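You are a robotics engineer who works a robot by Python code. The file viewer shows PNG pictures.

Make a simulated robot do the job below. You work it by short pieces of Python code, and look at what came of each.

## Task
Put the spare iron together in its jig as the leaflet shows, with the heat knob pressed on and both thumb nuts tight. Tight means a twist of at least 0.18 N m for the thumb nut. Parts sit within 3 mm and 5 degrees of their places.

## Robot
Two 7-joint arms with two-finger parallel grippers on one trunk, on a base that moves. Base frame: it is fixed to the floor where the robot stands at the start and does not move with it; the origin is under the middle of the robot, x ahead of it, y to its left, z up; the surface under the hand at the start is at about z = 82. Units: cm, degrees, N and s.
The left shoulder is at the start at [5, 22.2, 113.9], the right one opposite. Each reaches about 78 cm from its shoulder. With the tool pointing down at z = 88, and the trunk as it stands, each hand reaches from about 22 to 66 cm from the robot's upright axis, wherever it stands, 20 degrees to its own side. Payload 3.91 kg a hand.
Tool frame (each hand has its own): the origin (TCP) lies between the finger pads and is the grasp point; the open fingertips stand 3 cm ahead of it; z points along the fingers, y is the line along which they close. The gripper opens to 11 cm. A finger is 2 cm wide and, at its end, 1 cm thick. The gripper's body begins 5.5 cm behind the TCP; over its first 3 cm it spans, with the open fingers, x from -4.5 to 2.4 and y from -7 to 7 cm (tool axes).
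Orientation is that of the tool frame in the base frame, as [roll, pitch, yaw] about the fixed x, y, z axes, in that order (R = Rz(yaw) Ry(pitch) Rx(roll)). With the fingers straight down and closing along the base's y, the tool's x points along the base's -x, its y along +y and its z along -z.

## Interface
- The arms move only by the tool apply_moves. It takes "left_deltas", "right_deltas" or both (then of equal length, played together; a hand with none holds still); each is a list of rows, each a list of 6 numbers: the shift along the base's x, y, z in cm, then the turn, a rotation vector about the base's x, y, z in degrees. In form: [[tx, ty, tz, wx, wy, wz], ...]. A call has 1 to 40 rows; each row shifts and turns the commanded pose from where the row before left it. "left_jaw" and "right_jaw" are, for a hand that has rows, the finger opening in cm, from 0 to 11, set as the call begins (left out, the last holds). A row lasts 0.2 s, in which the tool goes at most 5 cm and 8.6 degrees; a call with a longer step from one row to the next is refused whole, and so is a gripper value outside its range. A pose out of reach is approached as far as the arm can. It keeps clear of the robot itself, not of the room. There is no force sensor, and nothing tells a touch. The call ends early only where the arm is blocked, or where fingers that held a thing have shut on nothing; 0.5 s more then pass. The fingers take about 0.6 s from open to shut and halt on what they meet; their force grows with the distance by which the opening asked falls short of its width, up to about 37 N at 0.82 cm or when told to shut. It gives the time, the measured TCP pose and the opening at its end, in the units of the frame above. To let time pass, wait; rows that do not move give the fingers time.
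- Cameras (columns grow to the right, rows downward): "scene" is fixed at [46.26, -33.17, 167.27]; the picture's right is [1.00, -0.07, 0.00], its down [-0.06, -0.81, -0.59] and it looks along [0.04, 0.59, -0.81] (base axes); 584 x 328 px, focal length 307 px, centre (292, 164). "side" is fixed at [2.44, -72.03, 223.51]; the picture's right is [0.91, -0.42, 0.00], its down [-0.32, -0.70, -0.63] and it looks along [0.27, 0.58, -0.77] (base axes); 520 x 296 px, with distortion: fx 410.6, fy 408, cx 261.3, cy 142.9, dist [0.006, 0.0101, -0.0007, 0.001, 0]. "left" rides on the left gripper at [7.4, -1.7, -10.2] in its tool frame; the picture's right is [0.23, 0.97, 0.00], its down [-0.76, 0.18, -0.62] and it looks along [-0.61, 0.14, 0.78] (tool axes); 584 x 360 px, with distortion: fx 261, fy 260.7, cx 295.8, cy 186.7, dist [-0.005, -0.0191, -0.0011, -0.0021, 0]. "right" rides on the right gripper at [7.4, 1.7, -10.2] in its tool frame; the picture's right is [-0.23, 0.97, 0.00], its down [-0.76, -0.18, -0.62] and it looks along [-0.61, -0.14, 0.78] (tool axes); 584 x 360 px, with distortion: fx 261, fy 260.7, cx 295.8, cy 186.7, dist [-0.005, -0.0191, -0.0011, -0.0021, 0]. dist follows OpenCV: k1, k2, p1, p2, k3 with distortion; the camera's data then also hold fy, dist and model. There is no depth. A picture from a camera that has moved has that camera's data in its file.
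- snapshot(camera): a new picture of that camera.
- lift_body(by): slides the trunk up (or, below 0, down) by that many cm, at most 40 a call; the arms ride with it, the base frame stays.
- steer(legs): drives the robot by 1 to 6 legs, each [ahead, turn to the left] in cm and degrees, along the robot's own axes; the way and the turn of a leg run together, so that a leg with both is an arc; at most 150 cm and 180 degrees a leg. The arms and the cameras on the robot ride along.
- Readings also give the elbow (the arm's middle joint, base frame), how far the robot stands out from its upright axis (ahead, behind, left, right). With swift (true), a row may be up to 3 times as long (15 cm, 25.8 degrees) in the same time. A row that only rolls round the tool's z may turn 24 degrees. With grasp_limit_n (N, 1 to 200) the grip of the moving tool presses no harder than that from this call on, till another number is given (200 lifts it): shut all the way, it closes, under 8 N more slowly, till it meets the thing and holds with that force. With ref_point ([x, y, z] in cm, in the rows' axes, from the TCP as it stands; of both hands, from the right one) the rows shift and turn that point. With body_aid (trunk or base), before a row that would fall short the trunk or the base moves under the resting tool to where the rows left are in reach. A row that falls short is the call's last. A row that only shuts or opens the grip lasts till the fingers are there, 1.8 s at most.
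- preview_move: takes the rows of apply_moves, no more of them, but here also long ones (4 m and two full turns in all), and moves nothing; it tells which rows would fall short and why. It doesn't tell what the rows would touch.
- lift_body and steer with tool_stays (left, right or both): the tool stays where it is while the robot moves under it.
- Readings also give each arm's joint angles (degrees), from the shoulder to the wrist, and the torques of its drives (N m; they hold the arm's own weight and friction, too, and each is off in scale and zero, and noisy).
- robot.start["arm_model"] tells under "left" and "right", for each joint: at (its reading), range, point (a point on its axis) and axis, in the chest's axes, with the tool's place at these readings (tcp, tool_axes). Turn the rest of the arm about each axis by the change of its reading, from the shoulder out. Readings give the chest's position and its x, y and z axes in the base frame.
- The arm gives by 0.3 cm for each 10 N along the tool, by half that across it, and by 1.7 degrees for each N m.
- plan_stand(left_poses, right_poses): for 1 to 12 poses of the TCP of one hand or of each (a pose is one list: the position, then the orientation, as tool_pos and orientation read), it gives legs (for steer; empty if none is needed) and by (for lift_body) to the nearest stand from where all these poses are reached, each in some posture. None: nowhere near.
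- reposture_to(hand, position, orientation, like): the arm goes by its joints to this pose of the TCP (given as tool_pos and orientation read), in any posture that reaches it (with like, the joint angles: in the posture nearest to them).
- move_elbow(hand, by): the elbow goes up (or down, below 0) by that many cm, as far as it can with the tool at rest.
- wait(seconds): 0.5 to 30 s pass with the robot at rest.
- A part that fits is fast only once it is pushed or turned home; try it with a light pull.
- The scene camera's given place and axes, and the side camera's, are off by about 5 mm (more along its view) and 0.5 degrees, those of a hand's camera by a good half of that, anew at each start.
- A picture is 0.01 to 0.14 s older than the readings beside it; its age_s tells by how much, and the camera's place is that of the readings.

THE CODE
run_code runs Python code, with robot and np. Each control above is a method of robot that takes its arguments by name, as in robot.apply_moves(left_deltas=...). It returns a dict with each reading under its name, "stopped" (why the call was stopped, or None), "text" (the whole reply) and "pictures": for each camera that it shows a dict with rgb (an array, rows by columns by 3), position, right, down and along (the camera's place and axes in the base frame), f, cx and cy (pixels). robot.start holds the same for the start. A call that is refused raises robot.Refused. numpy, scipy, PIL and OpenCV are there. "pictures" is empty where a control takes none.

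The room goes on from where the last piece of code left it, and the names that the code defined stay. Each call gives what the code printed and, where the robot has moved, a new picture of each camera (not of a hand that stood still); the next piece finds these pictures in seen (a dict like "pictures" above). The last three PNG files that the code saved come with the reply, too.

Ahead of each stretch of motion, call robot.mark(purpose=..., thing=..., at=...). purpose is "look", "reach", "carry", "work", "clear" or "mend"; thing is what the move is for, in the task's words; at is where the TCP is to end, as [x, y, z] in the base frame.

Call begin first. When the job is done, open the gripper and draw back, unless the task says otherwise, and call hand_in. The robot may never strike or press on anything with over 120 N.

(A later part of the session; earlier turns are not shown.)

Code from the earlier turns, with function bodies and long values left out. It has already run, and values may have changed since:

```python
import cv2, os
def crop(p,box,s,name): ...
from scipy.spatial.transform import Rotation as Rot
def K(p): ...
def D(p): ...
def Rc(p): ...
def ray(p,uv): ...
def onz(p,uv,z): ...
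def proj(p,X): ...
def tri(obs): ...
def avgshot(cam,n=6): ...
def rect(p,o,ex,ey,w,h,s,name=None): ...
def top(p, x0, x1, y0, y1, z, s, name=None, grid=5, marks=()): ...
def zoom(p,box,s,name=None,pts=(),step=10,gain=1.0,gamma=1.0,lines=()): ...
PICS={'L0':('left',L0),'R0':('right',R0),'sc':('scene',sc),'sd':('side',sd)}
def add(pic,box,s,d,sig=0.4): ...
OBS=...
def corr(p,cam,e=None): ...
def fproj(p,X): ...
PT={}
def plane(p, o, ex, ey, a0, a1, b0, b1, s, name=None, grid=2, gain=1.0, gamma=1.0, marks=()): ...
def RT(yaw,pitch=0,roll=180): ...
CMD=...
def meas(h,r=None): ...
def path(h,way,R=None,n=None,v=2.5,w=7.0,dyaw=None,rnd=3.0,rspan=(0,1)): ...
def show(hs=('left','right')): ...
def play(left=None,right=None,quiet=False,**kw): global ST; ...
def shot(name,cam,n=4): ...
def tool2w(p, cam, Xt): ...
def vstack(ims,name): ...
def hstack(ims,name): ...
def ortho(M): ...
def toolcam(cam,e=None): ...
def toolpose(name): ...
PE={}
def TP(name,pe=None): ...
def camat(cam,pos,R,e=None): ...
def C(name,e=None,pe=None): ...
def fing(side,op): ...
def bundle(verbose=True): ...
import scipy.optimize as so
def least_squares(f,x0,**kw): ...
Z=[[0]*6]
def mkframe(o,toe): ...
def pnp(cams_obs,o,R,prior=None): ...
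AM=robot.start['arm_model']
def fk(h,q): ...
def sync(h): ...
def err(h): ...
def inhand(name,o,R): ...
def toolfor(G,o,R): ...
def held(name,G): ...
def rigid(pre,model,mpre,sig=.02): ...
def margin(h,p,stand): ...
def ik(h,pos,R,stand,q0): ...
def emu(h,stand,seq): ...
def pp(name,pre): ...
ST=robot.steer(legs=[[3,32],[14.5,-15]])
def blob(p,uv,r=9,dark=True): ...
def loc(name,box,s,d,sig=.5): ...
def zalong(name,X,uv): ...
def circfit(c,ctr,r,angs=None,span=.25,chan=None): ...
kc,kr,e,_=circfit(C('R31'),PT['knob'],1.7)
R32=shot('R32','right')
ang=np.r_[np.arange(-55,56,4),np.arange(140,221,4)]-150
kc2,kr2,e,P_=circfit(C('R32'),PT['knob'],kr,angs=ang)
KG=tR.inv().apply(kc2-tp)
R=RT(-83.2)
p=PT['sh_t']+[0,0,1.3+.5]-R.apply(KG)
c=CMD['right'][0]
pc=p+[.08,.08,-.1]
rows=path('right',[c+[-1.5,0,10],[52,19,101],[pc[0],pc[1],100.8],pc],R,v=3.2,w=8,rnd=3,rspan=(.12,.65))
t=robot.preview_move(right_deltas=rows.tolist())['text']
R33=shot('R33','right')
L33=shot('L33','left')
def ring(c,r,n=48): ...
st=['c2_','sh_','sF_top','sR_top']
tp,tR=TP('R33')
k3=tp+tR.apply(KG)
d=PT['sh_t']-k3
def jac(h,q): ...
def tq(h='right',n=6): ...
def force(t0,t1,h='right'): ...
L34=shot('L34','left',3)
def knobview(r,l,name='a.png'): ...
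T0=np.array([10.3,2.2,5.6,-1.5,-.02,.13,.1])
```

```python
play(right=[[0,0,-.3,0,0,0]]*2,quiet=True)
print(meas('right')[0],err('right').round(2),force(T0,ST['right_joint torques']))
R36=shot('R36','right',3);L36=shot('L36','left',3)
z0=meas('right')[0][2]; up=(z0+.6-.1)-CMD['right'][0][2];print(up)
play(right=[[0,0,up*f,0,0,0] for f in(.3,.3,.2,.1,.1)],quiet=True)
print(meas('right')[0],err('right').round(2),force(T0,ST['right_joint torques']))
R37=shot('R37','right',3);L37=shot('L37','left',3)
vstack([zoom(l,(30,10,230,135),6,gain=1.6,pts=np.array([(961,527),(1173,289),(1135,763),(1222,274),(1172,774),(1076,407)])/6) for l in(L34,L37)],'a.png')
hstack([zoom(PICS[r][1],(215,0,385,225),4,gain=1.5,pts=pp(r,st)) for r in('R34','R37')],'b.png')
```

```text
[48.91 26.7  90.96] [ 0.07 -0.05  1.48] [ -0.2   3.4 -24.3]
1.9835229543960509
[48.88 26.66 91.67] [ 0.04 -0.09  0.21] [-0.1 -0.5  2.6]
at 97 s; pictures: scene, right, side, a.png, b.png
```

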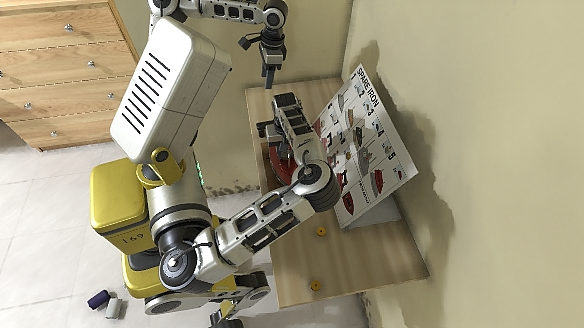

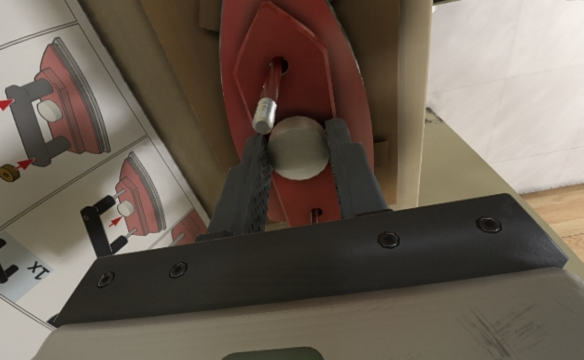

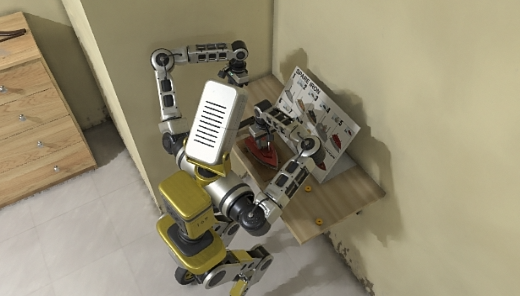

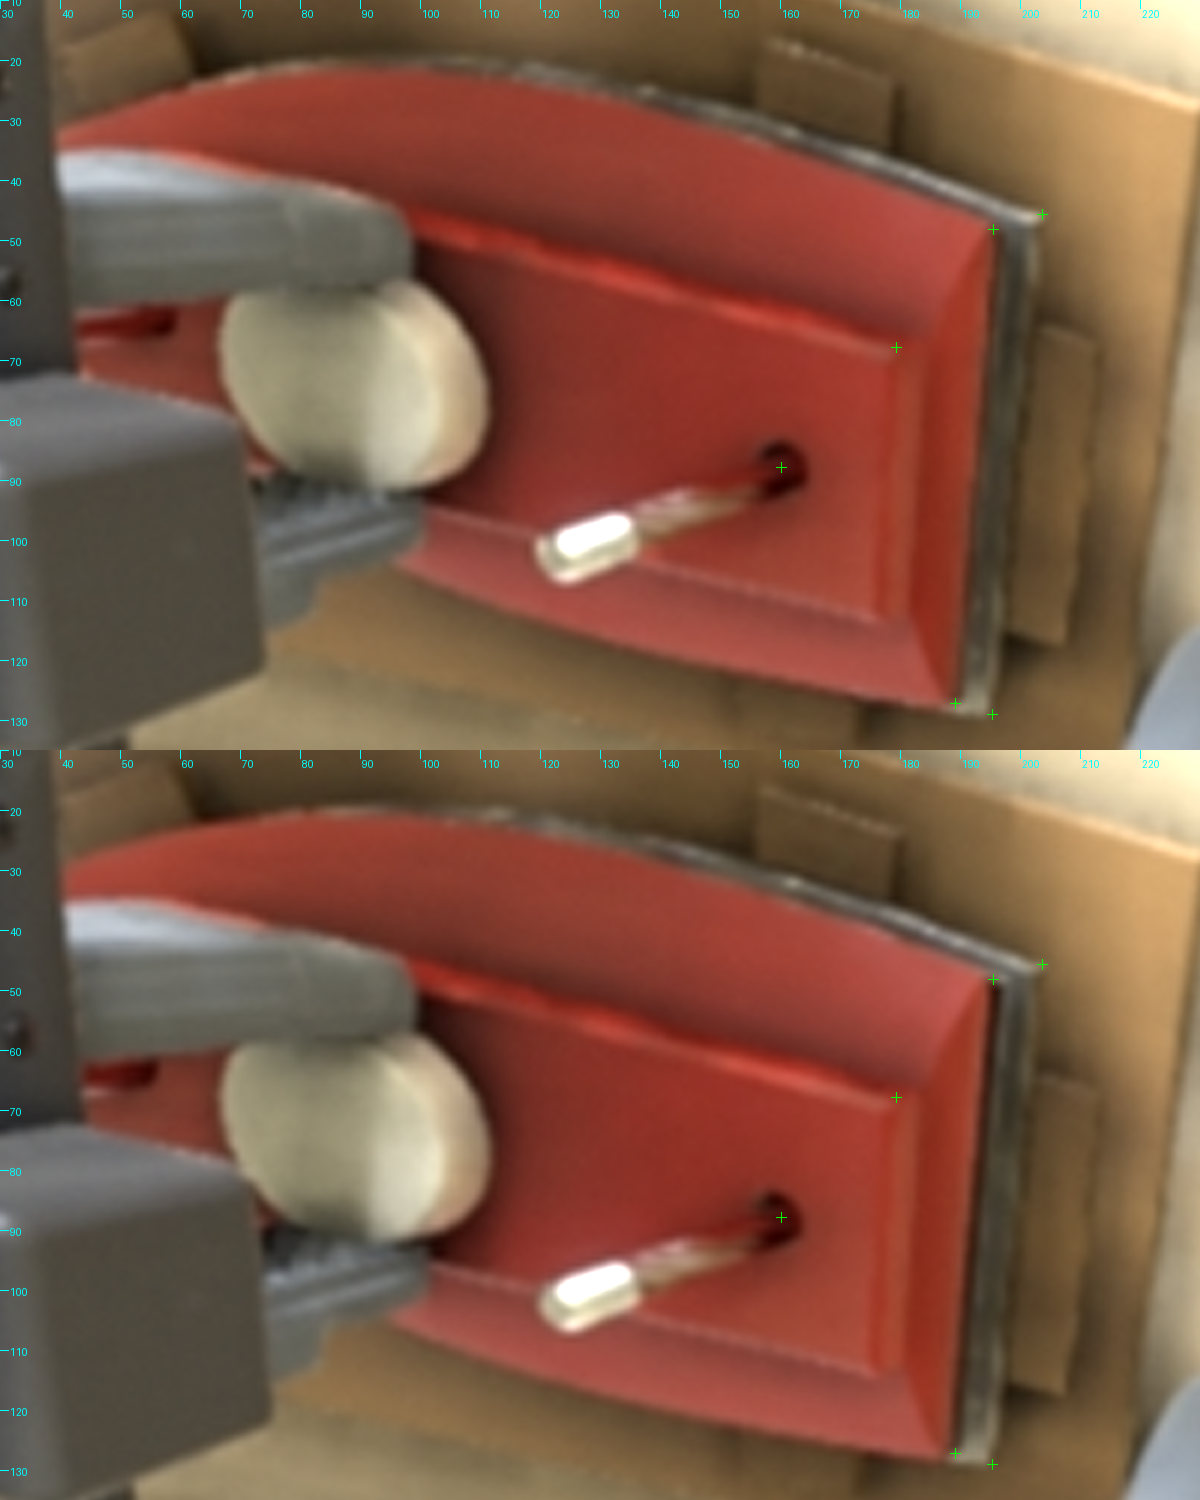

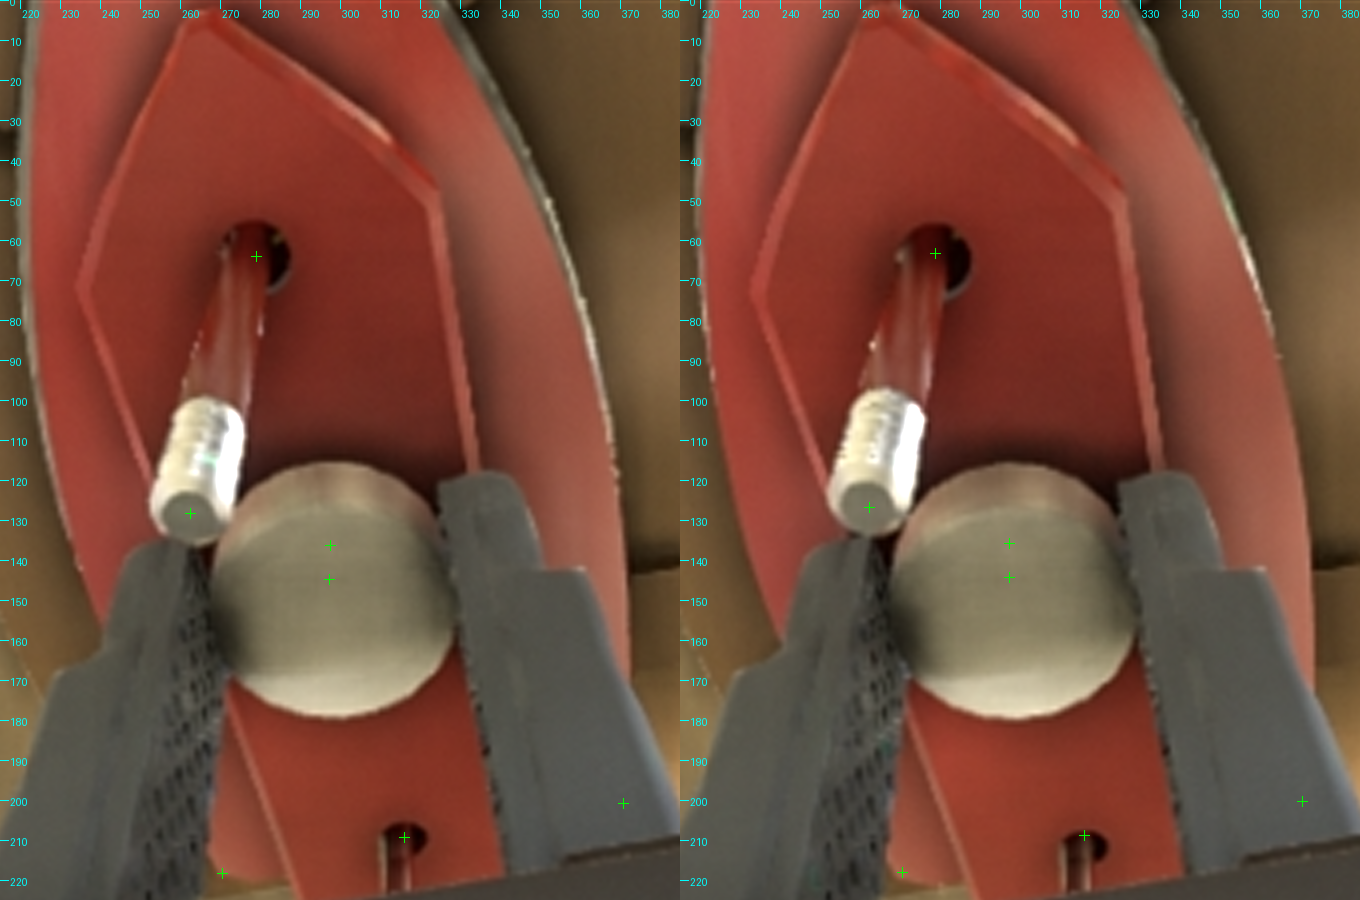

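```python
play(right=[[0,0,-.35,0,0,0],[0,0,-.35,0,0,0],[0,0,-.3,0,0,0]],quiet=True)
print(meas('right')[0],err('right').round(2),force(T0,ST['right_joint torques']))
if meas('right')[0][2]<91.25:
    robot.mark(purpose='clear',thing='heat knob',at=[48.9,26.7,102])
    play(right=Z,right_jaw=5.0,quiet=True)
    hc=(PT['h_n']+PT['h_f'])/2; ho,hR=mkframe(PT['h_f'],PT['h_n']); hy=hR.as_euler('xyz',degrees=True)[2]; Rh=RT(hy,-16)
    hg=hc-hR.apply([.3,0,0])-[0,0,.9]-1.7*Rh.apply([0,0,1]);print(hg,hy)
    robot.mark(purpose='reach',thing='handle',at=hg.round(1).tolist())
    c=CMD['right'][0]
    rr=path('right',[[c[0],c[1],103],[56,5,103]],RT(10),n=20,rnd=4,rspan=(.25,1))
    rl=np.r_[np.zeros((8,6)),path('left',[hg-4.2*Rh.apply([0,0,1])],Rh,n=12)]
    print(np.linalg.norm(rr[:,3:],axis=1).max())
    t=robot.preview_move(left_deltas=rl.tolist(),right_deltas=rr.tolist())['text'];print(t)
    if t.startswith('every'): play(left=rl,right=rr)
R38=shot('R38','right');L38=shot('L38','left');sc38=shot('sc38','scene')
st2=['c2_','sF_top','sR_top','sole','jig','h_','nut']
zoom(L38,(0,0,420,260),3.5,'a.png',pts=pp('L38',st2),gain=1.4)
zoom(R38,(0,80,240,320),6,'b.png',pts=pp('R38',st2),gain=1.4)
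```

```text
[48.88 26.67 90.96] [ 0.04 -0.08  0.5 ] [ 0.1  1.4 -7.9]
[46.73946391 42.85366348 88.63739586] -170.67909880742778
7.309803921568642
every row is in reach
left [47.81 43.1  92.78] [179.8, -15.5, -170.8] open 5.01 | err [-0.07  0.06  0.11] [ 0.27 -0.46 -0.18]
   q [-47.8, 139.6, 40.0, 98.9, 127.7, -82.3, 29.2] tq [9.46, 3.72, 3.96, -3.42, 0.08, 0.01, -0.08] elb [26.99, 52.44, 120.69]
right [ 56.05   4.88 103.42] [179.9, 0.0, 9.9] open 4.98 | err [ 0.05 -0.12  0.42] [-0.1  -0.02 -0.1 ]
   q [111.4, 39.2, -83.6, 108.6, 112.6, -103.0, -100.1] tq [9.27, -0.14, 5.03, -1.37, -0.12, 0.21, 0.13] elb [53.67, -23.06, 115.09]
t 103.2 stopped None chest [16.17, 6.87, 105.97]
at 103 s; pictures: scene, right, left, side, a.png, b.png
```

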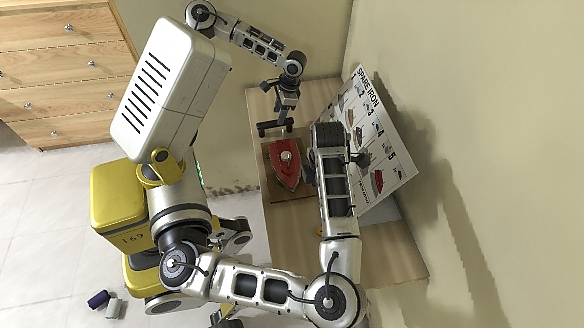

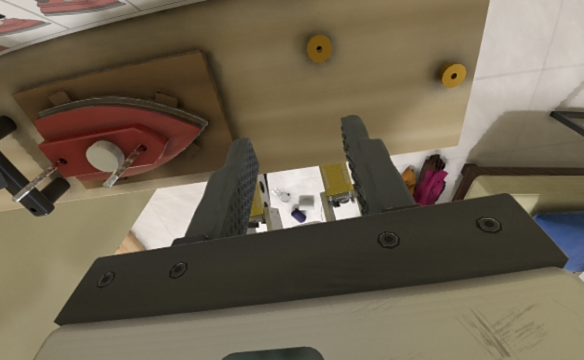

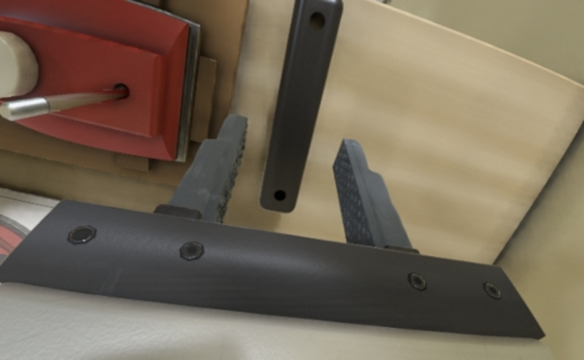

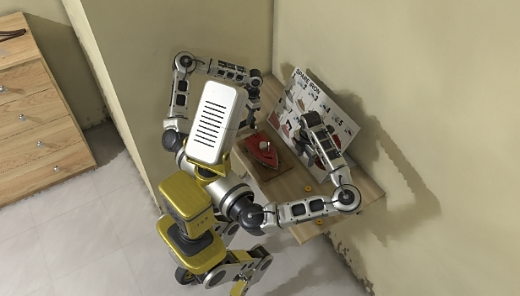

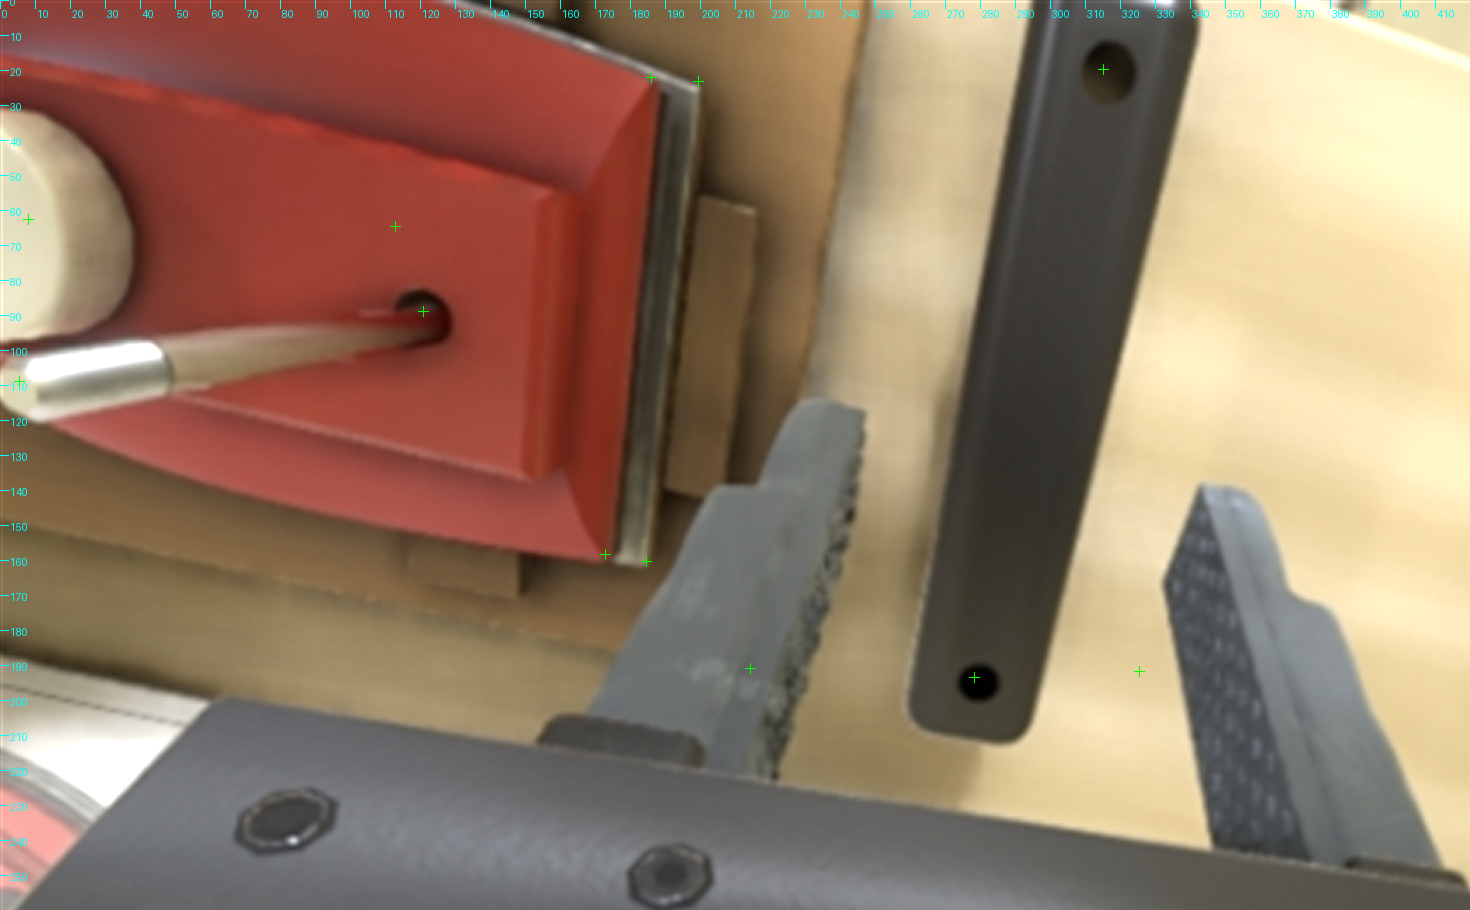

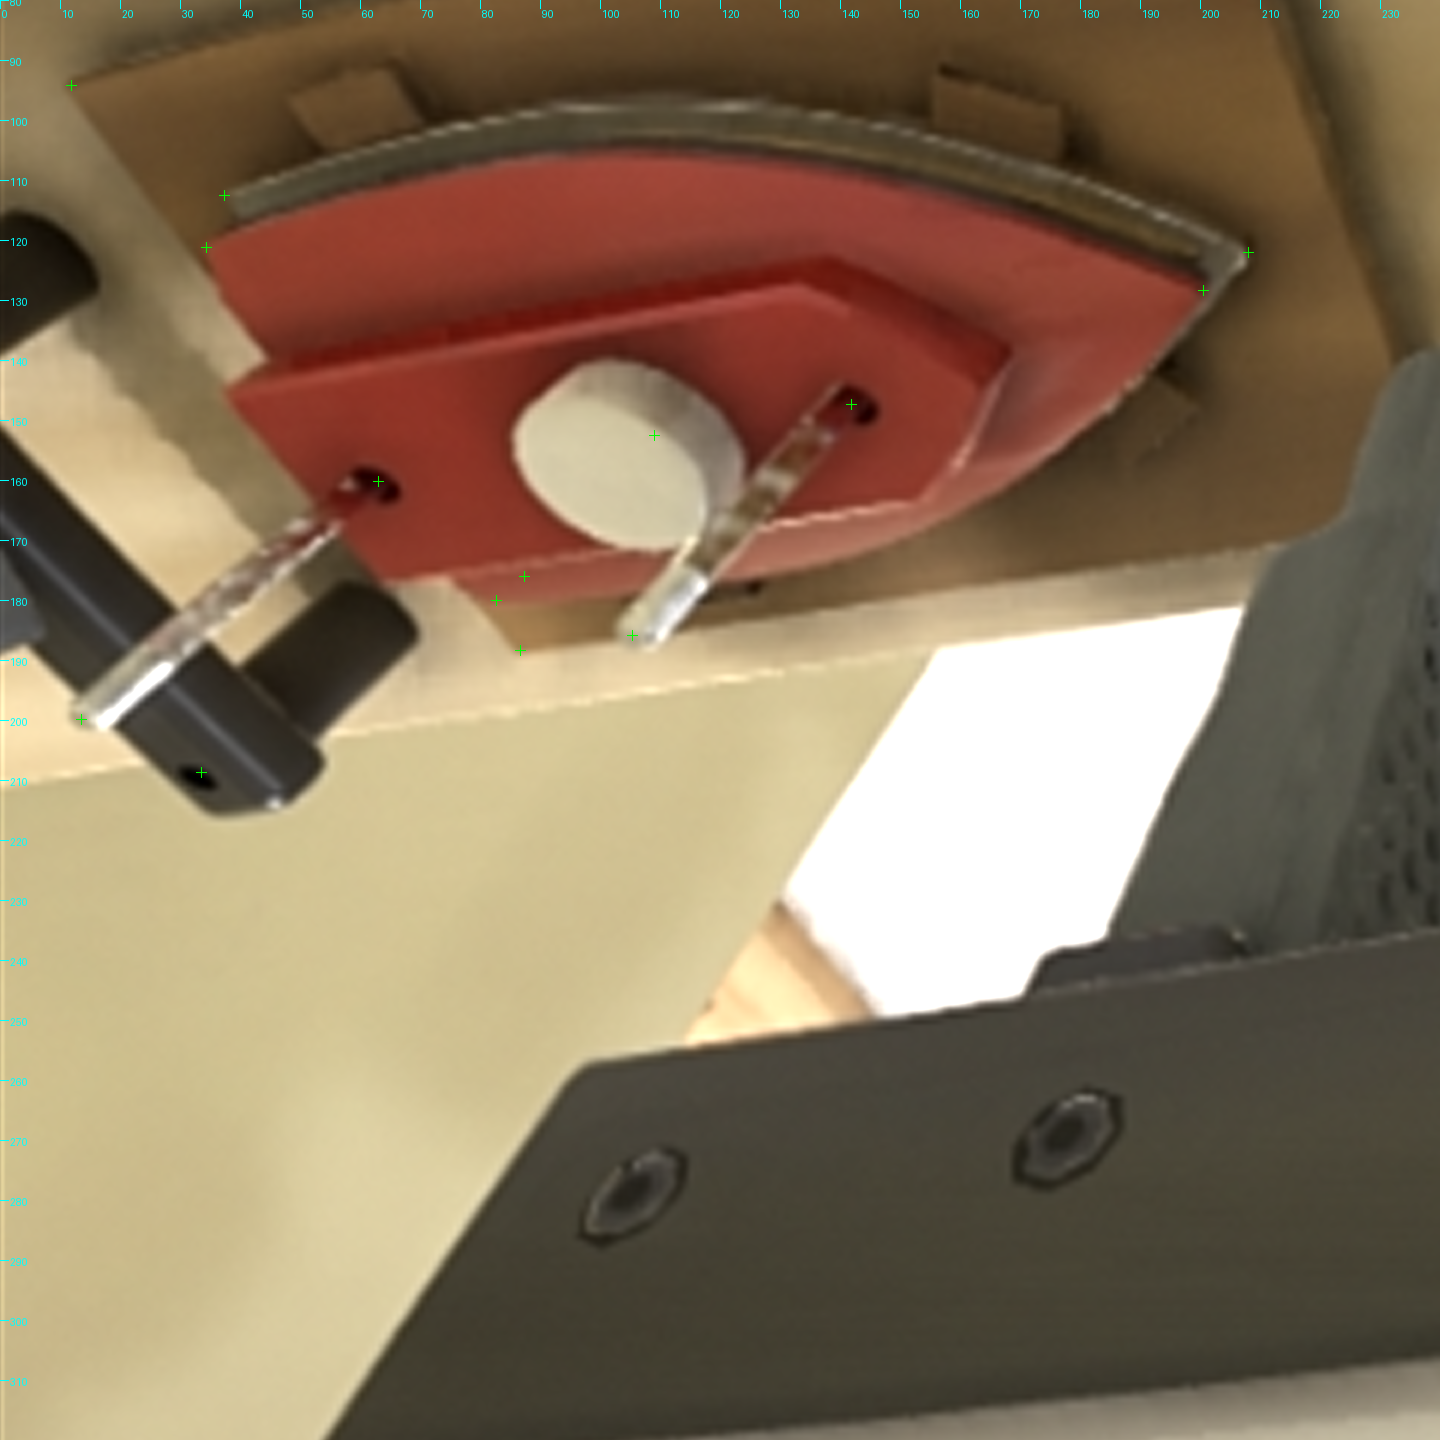

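```python
add('L38',(0,0),3.5,dict(h_n=(1108,73),h_f=(978,682),sole_hn=(701,85,.7),sole_hf=(649,567,.7)))
add('R38',(0,80),6,dict(h_n=(197,777,.7),sole_toe=(1250,254,.7),sole_hf=(224,197,.7),jig_hf=(70,86,.7),jig_hn=(520,652,.7),sF_top=(634,640,.7),sR_top=(84,719,1)))
OBS+=[('R38','nutA',blob(R38,(319,48),5),.4),('R38','nutB',blob(R38,(454,76),5),.4)]
bundle(['h_','sF_top','sR_top','nut'])
kk=circfit(C('R38'),PT['sh_t']*[1,1,0]+[0,0,89.05],1.68,angs=np.arange(40,230,4),span=.35);print('knob',kk[:3])
CMD['right'][0]=TP('R38')[0]
hc=(PT['h_n']+PT['h_f'])/2; ho,hR=mkframe(PT['h_f'],PT['h_n']);HD={k:hR.inv().apply(PT[k]-ho) for k in('h_f','h_n')};print(HD,hR.as_euler('xyz',degrees=True))
hg=hc-hR.apply([.3,0,0])-[0,0,.9]-1.7*Rh.apply([0,0,1]); d=hg-TP('L38')[0];print(d)
play(left=path('left',[CMD['left'][0]+d],v=1.5))
if np.abs(err('left')).max()<.35: play(left=Z,left_jaw=0,grasp_limit_n=28)
L39=shot('L39','left')
zoom(L39,(0,0,420,260),3.5,'a.png',pts=pp('L39',st2),gain=1.4)
```

```text
L0 rms 0.23 [ 0.03  0.02  0.03 -0.01 -0.03 -0.01] []
R0 rms 0.29 [ 0.02  0.11 -0.02 -0.01 -0.    0.05] []
sc rms 0.27  []
sd rms 0.50  []
L1 rms 0.07 [-0.01 -0.01  0.02 -0.    0.    0.  ] []
L6 rms 0.26 [ 0.01 -0.    0.03  0.02  0.01  0.01] []
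R6 rms 0.15 [ 0.01  0.02 -0.    0.   -0.01  0.  ] []
L8 rms 0.14 [-0.04  0.02  0.02  0.01 -0.    0.  ] []
L10 rms 0.29 [ 0.02 -0.02  0.02 -0.02 -0.01  0.01] []
R10 rms 0.29 [ 0.03 -0.01 -0.03 -0.02 -0.01 -0.02] []
L11 rms 0.21 [-0.01 -0.01  0.01 -0.01  0.01 -0.01] []
R11 rms 0.15 [-0.01  0.03  0.02  0.01  0.01 -0.  ] []
R12 rms 0.15 [ 0.03 -0.06 -0.01 -0.01 -0.   -0.  ] []
R15 rms 0.11 [-0.01 -0.02 -0.   -0.    0.   -0.  ] []
R16 rms 0.07 [-0.01 -0.01 -0.   -0.    0.   -0.  ] []
R17 rms 0.10 [-0.05  0.   -0.01  0.   -0.   -0.  ] []
R19 rms 0.23 [-0.09 -0.01  0.05 -0.02 -0.    0.02] []
R20 rms 0.29 [ 0.   -0.03 -0.02 -0.   -0.    0.  ] []
L20 rms 0.28 [ 0.02  0.04 -0.02  0.02 -0.01 -0.01] []
R24 rms 0.15 [ 0.06 -0.    0.    0.01 -0.   -0.  ] []
R25 rms 0.16 [ 0.   -0.06  0.   -0.01 -0.    0.  ] []
L25 rms 0.17 [ 0.01  0.03 -0.01  0.01 -0.    0.  ] []
R30 rms 0.20 [ 0.02  0.06  0.03 -0.01  0.    0.  ] []
R31 rms 0.05 [-0.04 -0.01 -0.02 -0.    0.    0.  ] []
L31 rms 0.32 [ 0.02  0.03 -0.02  0.01 -0.01  0.  ] []
R38 rms 0.30 [-0.02  0.01 -0.03 -0.01  0.01 -0.03] []
L38 rms 0.22 [-0.04 -0.06 -0.03 -0.    0.01 -0.01] []
tool obs rms 0.42
left [ 0.18  0.02  0.64 -0.24 -0.08  0.04] [0.02 0.06 0.09 0.07 0.06 0.05]
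right [-0.1   0.18  0.23 -0.02  0.16 -0.16] [0.02 0.06 0.09 0.07 0.05 0.05]
scene [-0.04  0.29 -0.24 -0.32  0.2   0.01] [0.35 0.33 0.19 0.18 0.2  0.14]
side [ 0.05  0.06 -0.14 -0.09 -0.   -0.07] [0.44 0.46 0.39 0.15 0.14 0.15]
h_f [51.11 43.59 87.94] [0.04 0.04 0.11]
h_n [40.84 41.9  87.95] [0.03 0.03 0.11]
nutA [57.49  2.39 83.34] [0.03 0.03 0.11]
nutB [ 54.1  -12.57  83.35] [0.03 0.04 0.11]
sF_top [49.48 22.64 94.93] [0.03 0.03 0.11]
sR_top [48.26 32.99 94.94] [0.03 0.03 0.11]
knob (array([48.82772984, 26.82380257, 89.05      ]), np.float64(1.6937349071723857), np.float64(0.01337727896506613))
{'h_f': array([0., 0., 0.]), 'h_n': array([10.40590597,  0.        ,  0.00572517])} [   0.           0.        -170.6386224]
[-1.09306081 -0.09871793 -4.08193216]
left [46.68 42.88 88.65] [179.8, -15.6, -170.8] open 5.01 | err [-0.11 -0.06  0.06] [ 0.25 -0.36 -0.18]
   q [-51.1, 138.7, 37.9, 102.4, 124.3, -76.3, 31.0] tq [9.9, 2.81, 3.83, -3.0, 0.03, 0.05, 0.0] elb [27.29, 53.05, 119.33]
t 104.7 stopped None chest [16.16, 6.86, 105.96]
left [46.71 42.89 88.65] [179.9, -16.0, -170.7] open 2.67 | err [-0.08 -0.05  0.06] [ 0.09  0.02 -0.05]
   q [-51.3, 138.9, 37.9, 102.1, 124.6, -76.6, 30.8] tq [9.41, 3.37, 4.1, -2.88, 0.11, -0.07, -0.06] elb [27.45, 52.87, 119.28]
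t 105.7 stopped None chest [16.17, 6.86, 105.96]
at 106 s; pictures: scene, left, side, a.png
```

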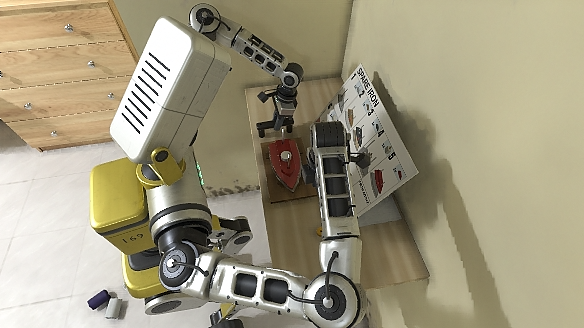

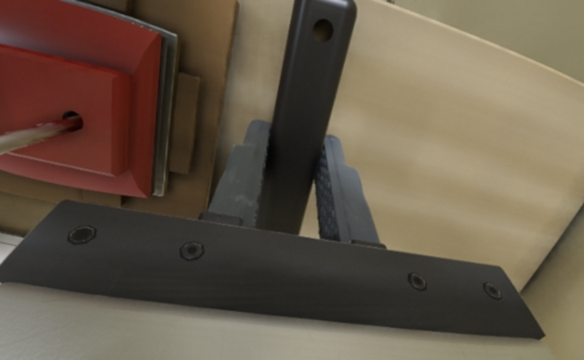

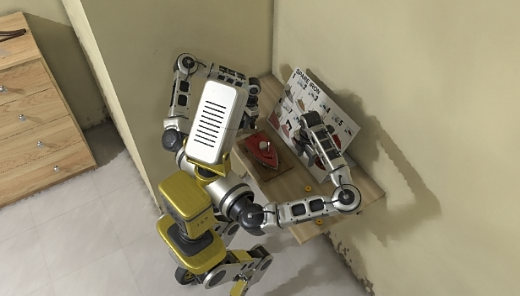

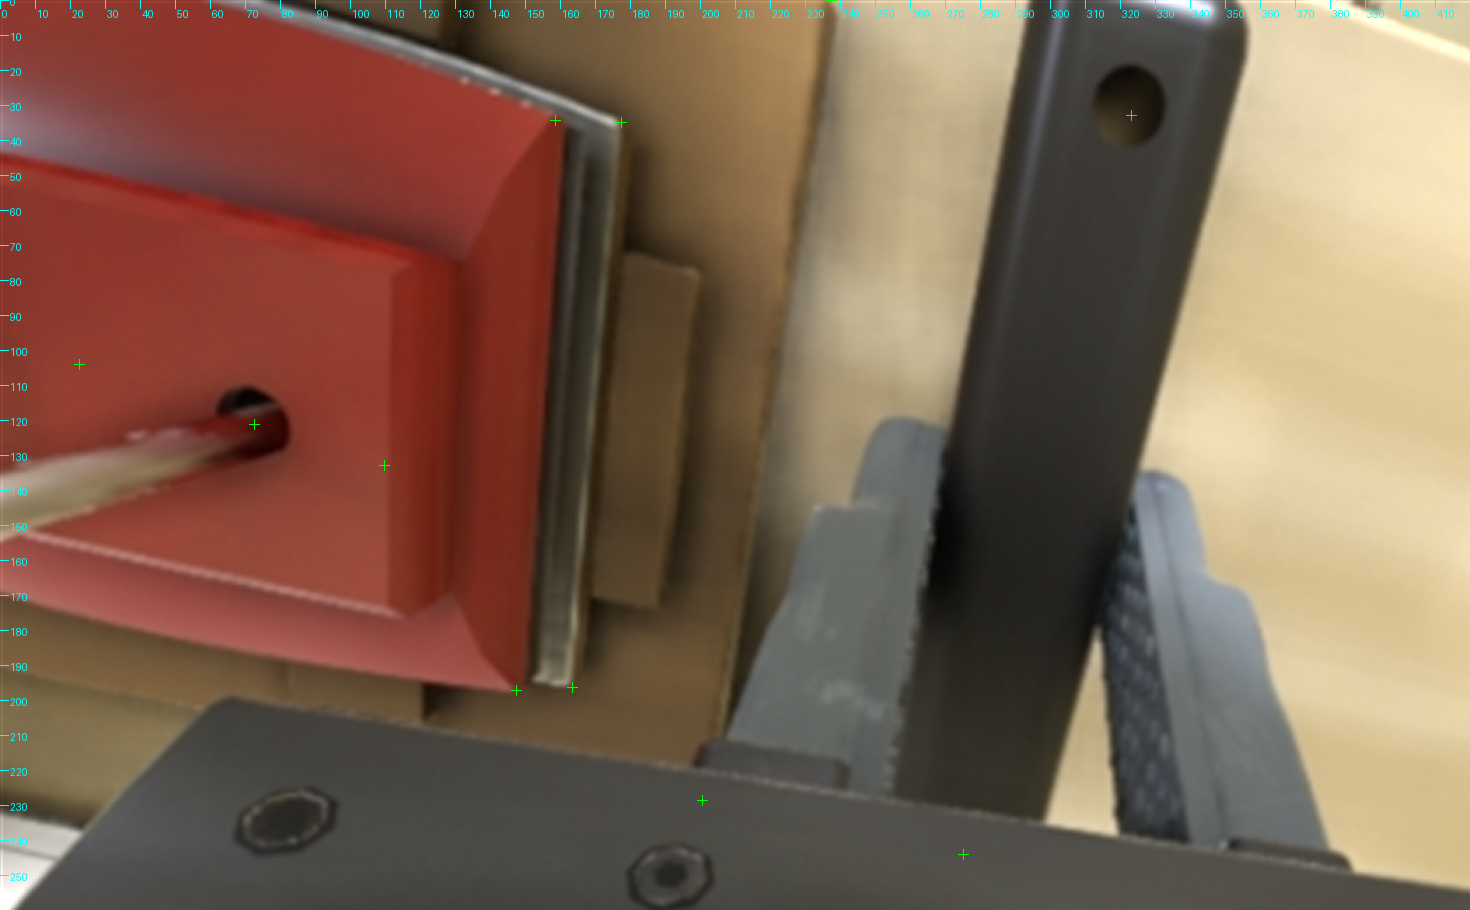

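```python
loc('L39',(0,0),3.5,dict(sole_hn=(622,121),sole_hf=(574,687)))
tp,tR=TP('L39'); hn=onz(C('L39'),np.array([1128,106])/3.5,PT['h_n'][2]); print(hn,tR.inv().apply(hn-tp))
ey=-tR.apply([0,1,0]); ex=np.cross(ey,[0,0,1]);ex/=np.linalg.norm(ex); Rh_=Rot.from_matrix(np.stack([ex,ey,np.cross(ex,ey)],1));print(Rh_.as_euler('xyz',degrees=True))
G=inhand('L39',hn-10.41*ex,Rh_)
so_,sR_=mkframe(PT['sR_top'],PT['sF_top'])
p,R=toolfor(G,so_+[0,0,5.94+.7],sR_);print(p,R.as_euler('xyz',degrees=True))
robot.mark(purpose='carry',thing='handle',at=(p-[0,0,7.9]).round(1).tolist())
c=CMD['left'][0]
rows=path('left',[[c[0],c[1]-.5,103.6],p+[0,2.5,1.2],p],R,v=2.8,w=8,rnd=4,rspan=(.25,.9),dyaw=87.5)
t=robot.preview_move(left_deltas=rows.tolist()+[[0,0,-4,0,0,0]]*2)['text'];print(len(rows),t)
if t.startswith('every'): play(left=rows)
L40=shot('L40','left');R40=shot('R40','right')
o40,R40_=held('L40',G);H3=[o40+R40_.apply(v) for v in([0,0,0],[10.41,0,0],[0,0,-5.94],[10.41,0,-5.94])]
print(PT['sR_top']-H3[2],PT['sF_top']-H3[3],R40_.as_euler('xyz',degrees=True))
zoom(L40,(170,0,440,250),5,'a.png',pts=list(pp('L40',st2))+list(fproj(C('L40'),H3)),gain=1.5)
zoom(R40,(0,120,180,280),8,'b.png',pts=list(pp('R40',st2))+list(fproj(C('R40'),H3)),gain=1.5,lines=[fproj(C('R40'),ring(x,1.1)) for x in H3[2:]])
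```

```text
L39 pose fix [ 0.02 -0.01 -0.01  0.   -0.   -0.01] res [ 0.1  0.1 -0.2 -0.1]
[40.7954357  41.81827391 87.94798375] [ 5.63150667 -0.02198076  2.36428467]
[  -0.10869853    0.         -170.7534385 ]
[ 48.742203    28.67696499 102.29357375] [-180.          -16.03974449  -83.28239299]
20 every row is in reach
left [ 48.63  28.6  102.44] [179.9, -16.1, -83.3] open 2.61 | err [-0.11 -0.08  0.15] [-0.07  0.09 -0.05]
   q [-42.8, 139.3, 61.0, 110.1, 135.1, -72.1, 135.9] tq [8.67, 2.26, 4.23, -4.48, 0.22, 0.59, 0.04] elb [25.56, 51.52, 122.6]
t 110.2 stopped None chest [16.17, 6.87, 105.97]
[ 0.13091726  0.09415676 -0.82404297] [ 0.14167079  0.08126424 -0.83262406] [ -0.13732052  -0.02957458 -83.33287268]
at 110 s; pictures: scene, left, side, a.png, b.png
```

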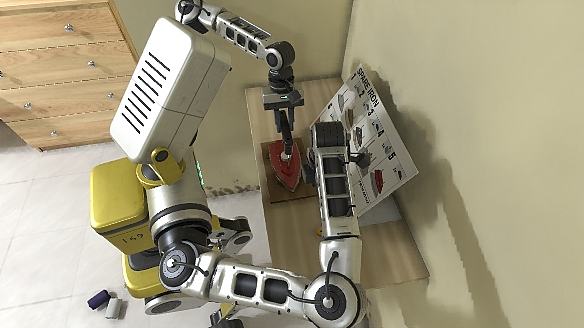

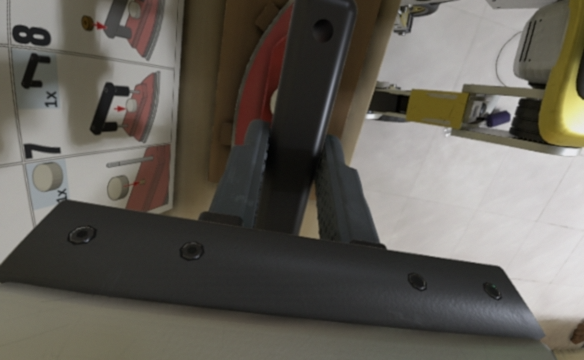

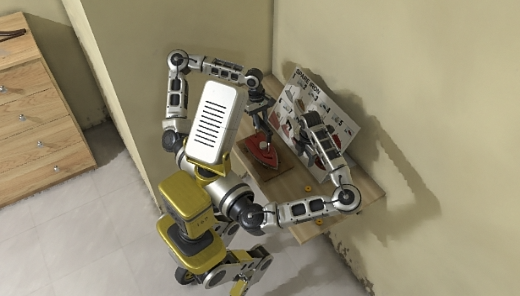

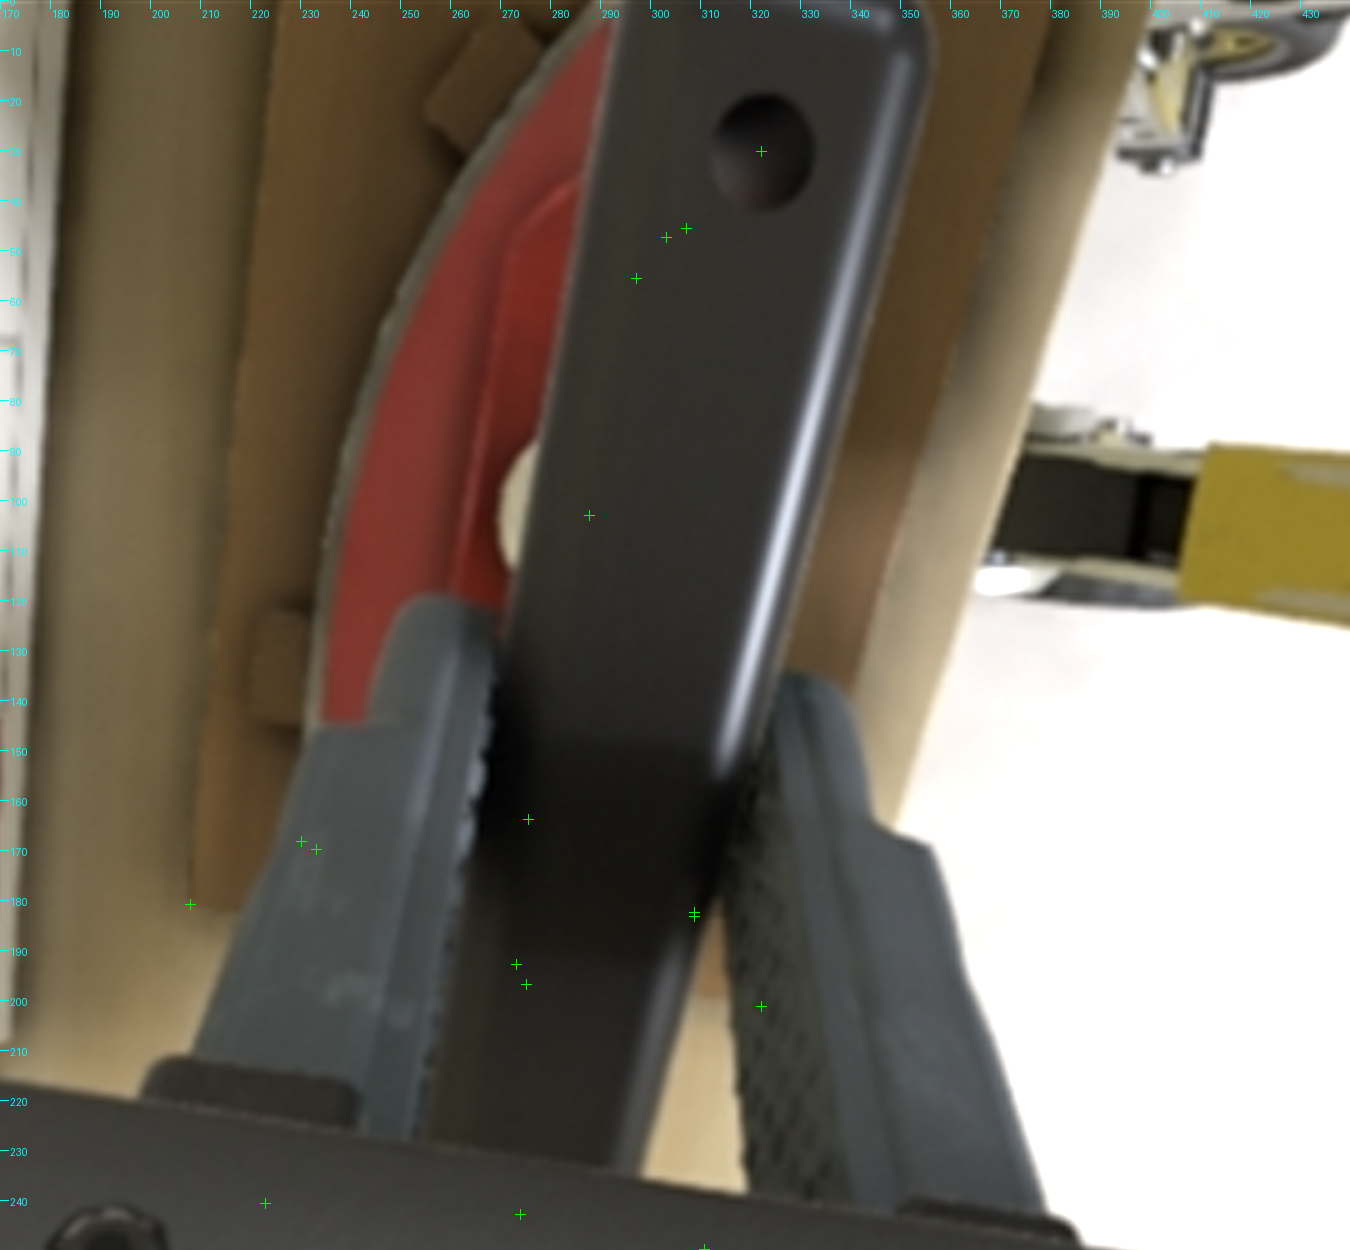

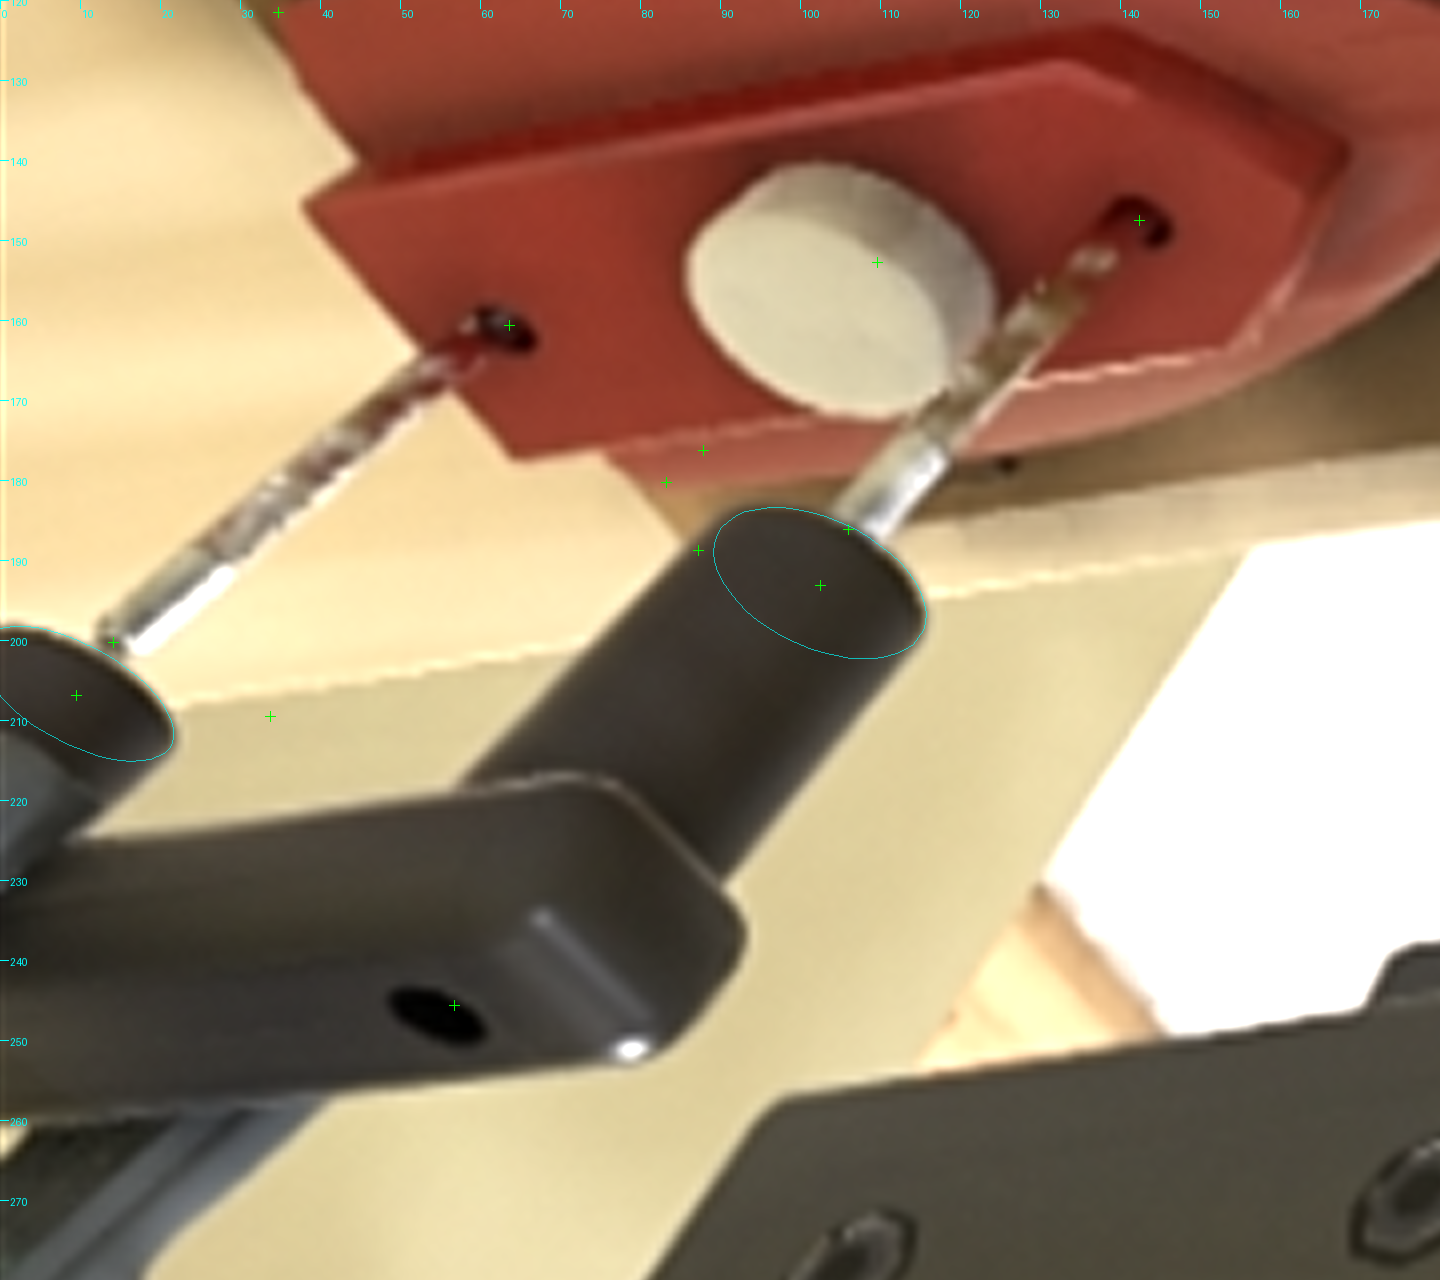

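```python
ro=dict(nutA=blob(R40,(319,48),5),nutB=blob(R40,(454,76),5),c2_F=(1136/8,120+223/8),sR_top=(112/8,120+641/8),sF_top=(845/8,120+533/8))
def f(x):
    tp,tR=TP('L40',x[:6]);cr=C('R40',None,x[6:]);cl=C('L40',None,x[:6]);hn=tp+tR.apply(G[0]+G[1].apply([10.41,0,0]))
    return np.r_[x/.07,(fproj(cr,[PT[k] for k in ro])-np.array(list(ro.values()))).ravel()/.5,(fproj(cr,hn)[0]-[437/8,120+1015/8])/.8,(fproj(cl,PT['jig_hf'])[0]-[170+192/5,909/5])/.8]
s=so.least_squares(f,np.zeros(12));print(s.x.round(2),s.fun[12:].round(1));PE['L40']=s.x[:6];PE['R40']=s.x[6:]
o40,R40_=held('L40',G);H3=[o40+R40_.apply(v) for v in([0,0,-5.94],[10.41,0,-5.94])];d=(PT['sR_top']-H3[0]+PT['sF_top']-H3[1])/2;print(d)
TL=np.array(ST['left_joint torques'])
play(left=[[d[0],d[1],-.3,0,0,0],[0,0,-.45,0,0,0],[0,0,-.4,0,0,0],[0,0,-.35,0,0,0]])
print(force(TL,ST['left_joint torques'],'left'))
L41=shot('L41','left',3);R41=shot('R41','right',3)
o41,R41_=held('L41',G);H3=[o41+R41_.apply(v) for v in([0,0,0],[10.41,0,0],[0,0,-5.94],[10.41,0,-5.94])];print(H3[2:])
hstack([zoom(L41,(250,0,370,150),5,pts=fproj(C('L41'),H3),gain=1.8),zoom(R41,(0,140,150,270),6,pts=fproj(C('R41'),H3),gain=1.5,lines=[fproj(C('R41'),ring(x,1.1)) for x in H3[2:]])],'a.png')
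```

```text
[ 0.02  0.01  0.06 -0.03 -0.   -0.01 -0.02 -0.03 -0.04  0.01  0.01 -0.02] [ 0.7  1.1 -0.4 -0.5  0.  -0.5 -0.6  0.7 -0.1 -0.5  0.7 -0.5  0.1 -1.2]
[ 0.11272368  0.08510219 -0.88477294]
left [ 48.86  28.85 100.9 ] [179.9, -16.1, -83.3] open 2.61 | err [0.01 0.09 0.11] [-0.07  0.09 -0.05]
   q [-44.0, 139.2, 59.6, 111.1, 133.6, -69.9, 135.7] tq [8.77, 1.57, 4.72, -3.63, 0.07, 0.63, -0.02] elb [25.8, 51.93, 122.25]
t 111.2 stopped None chest [16.16, 6.87, 105.97]
[ 0.2  0.1 -0.1]
[array([48.372289  , 33.12462047, 94.20034944]), array([49.58477699, 22.7854821 , 94.21415084])]
at 111 s; pictures: scene, left, side, a.png
```

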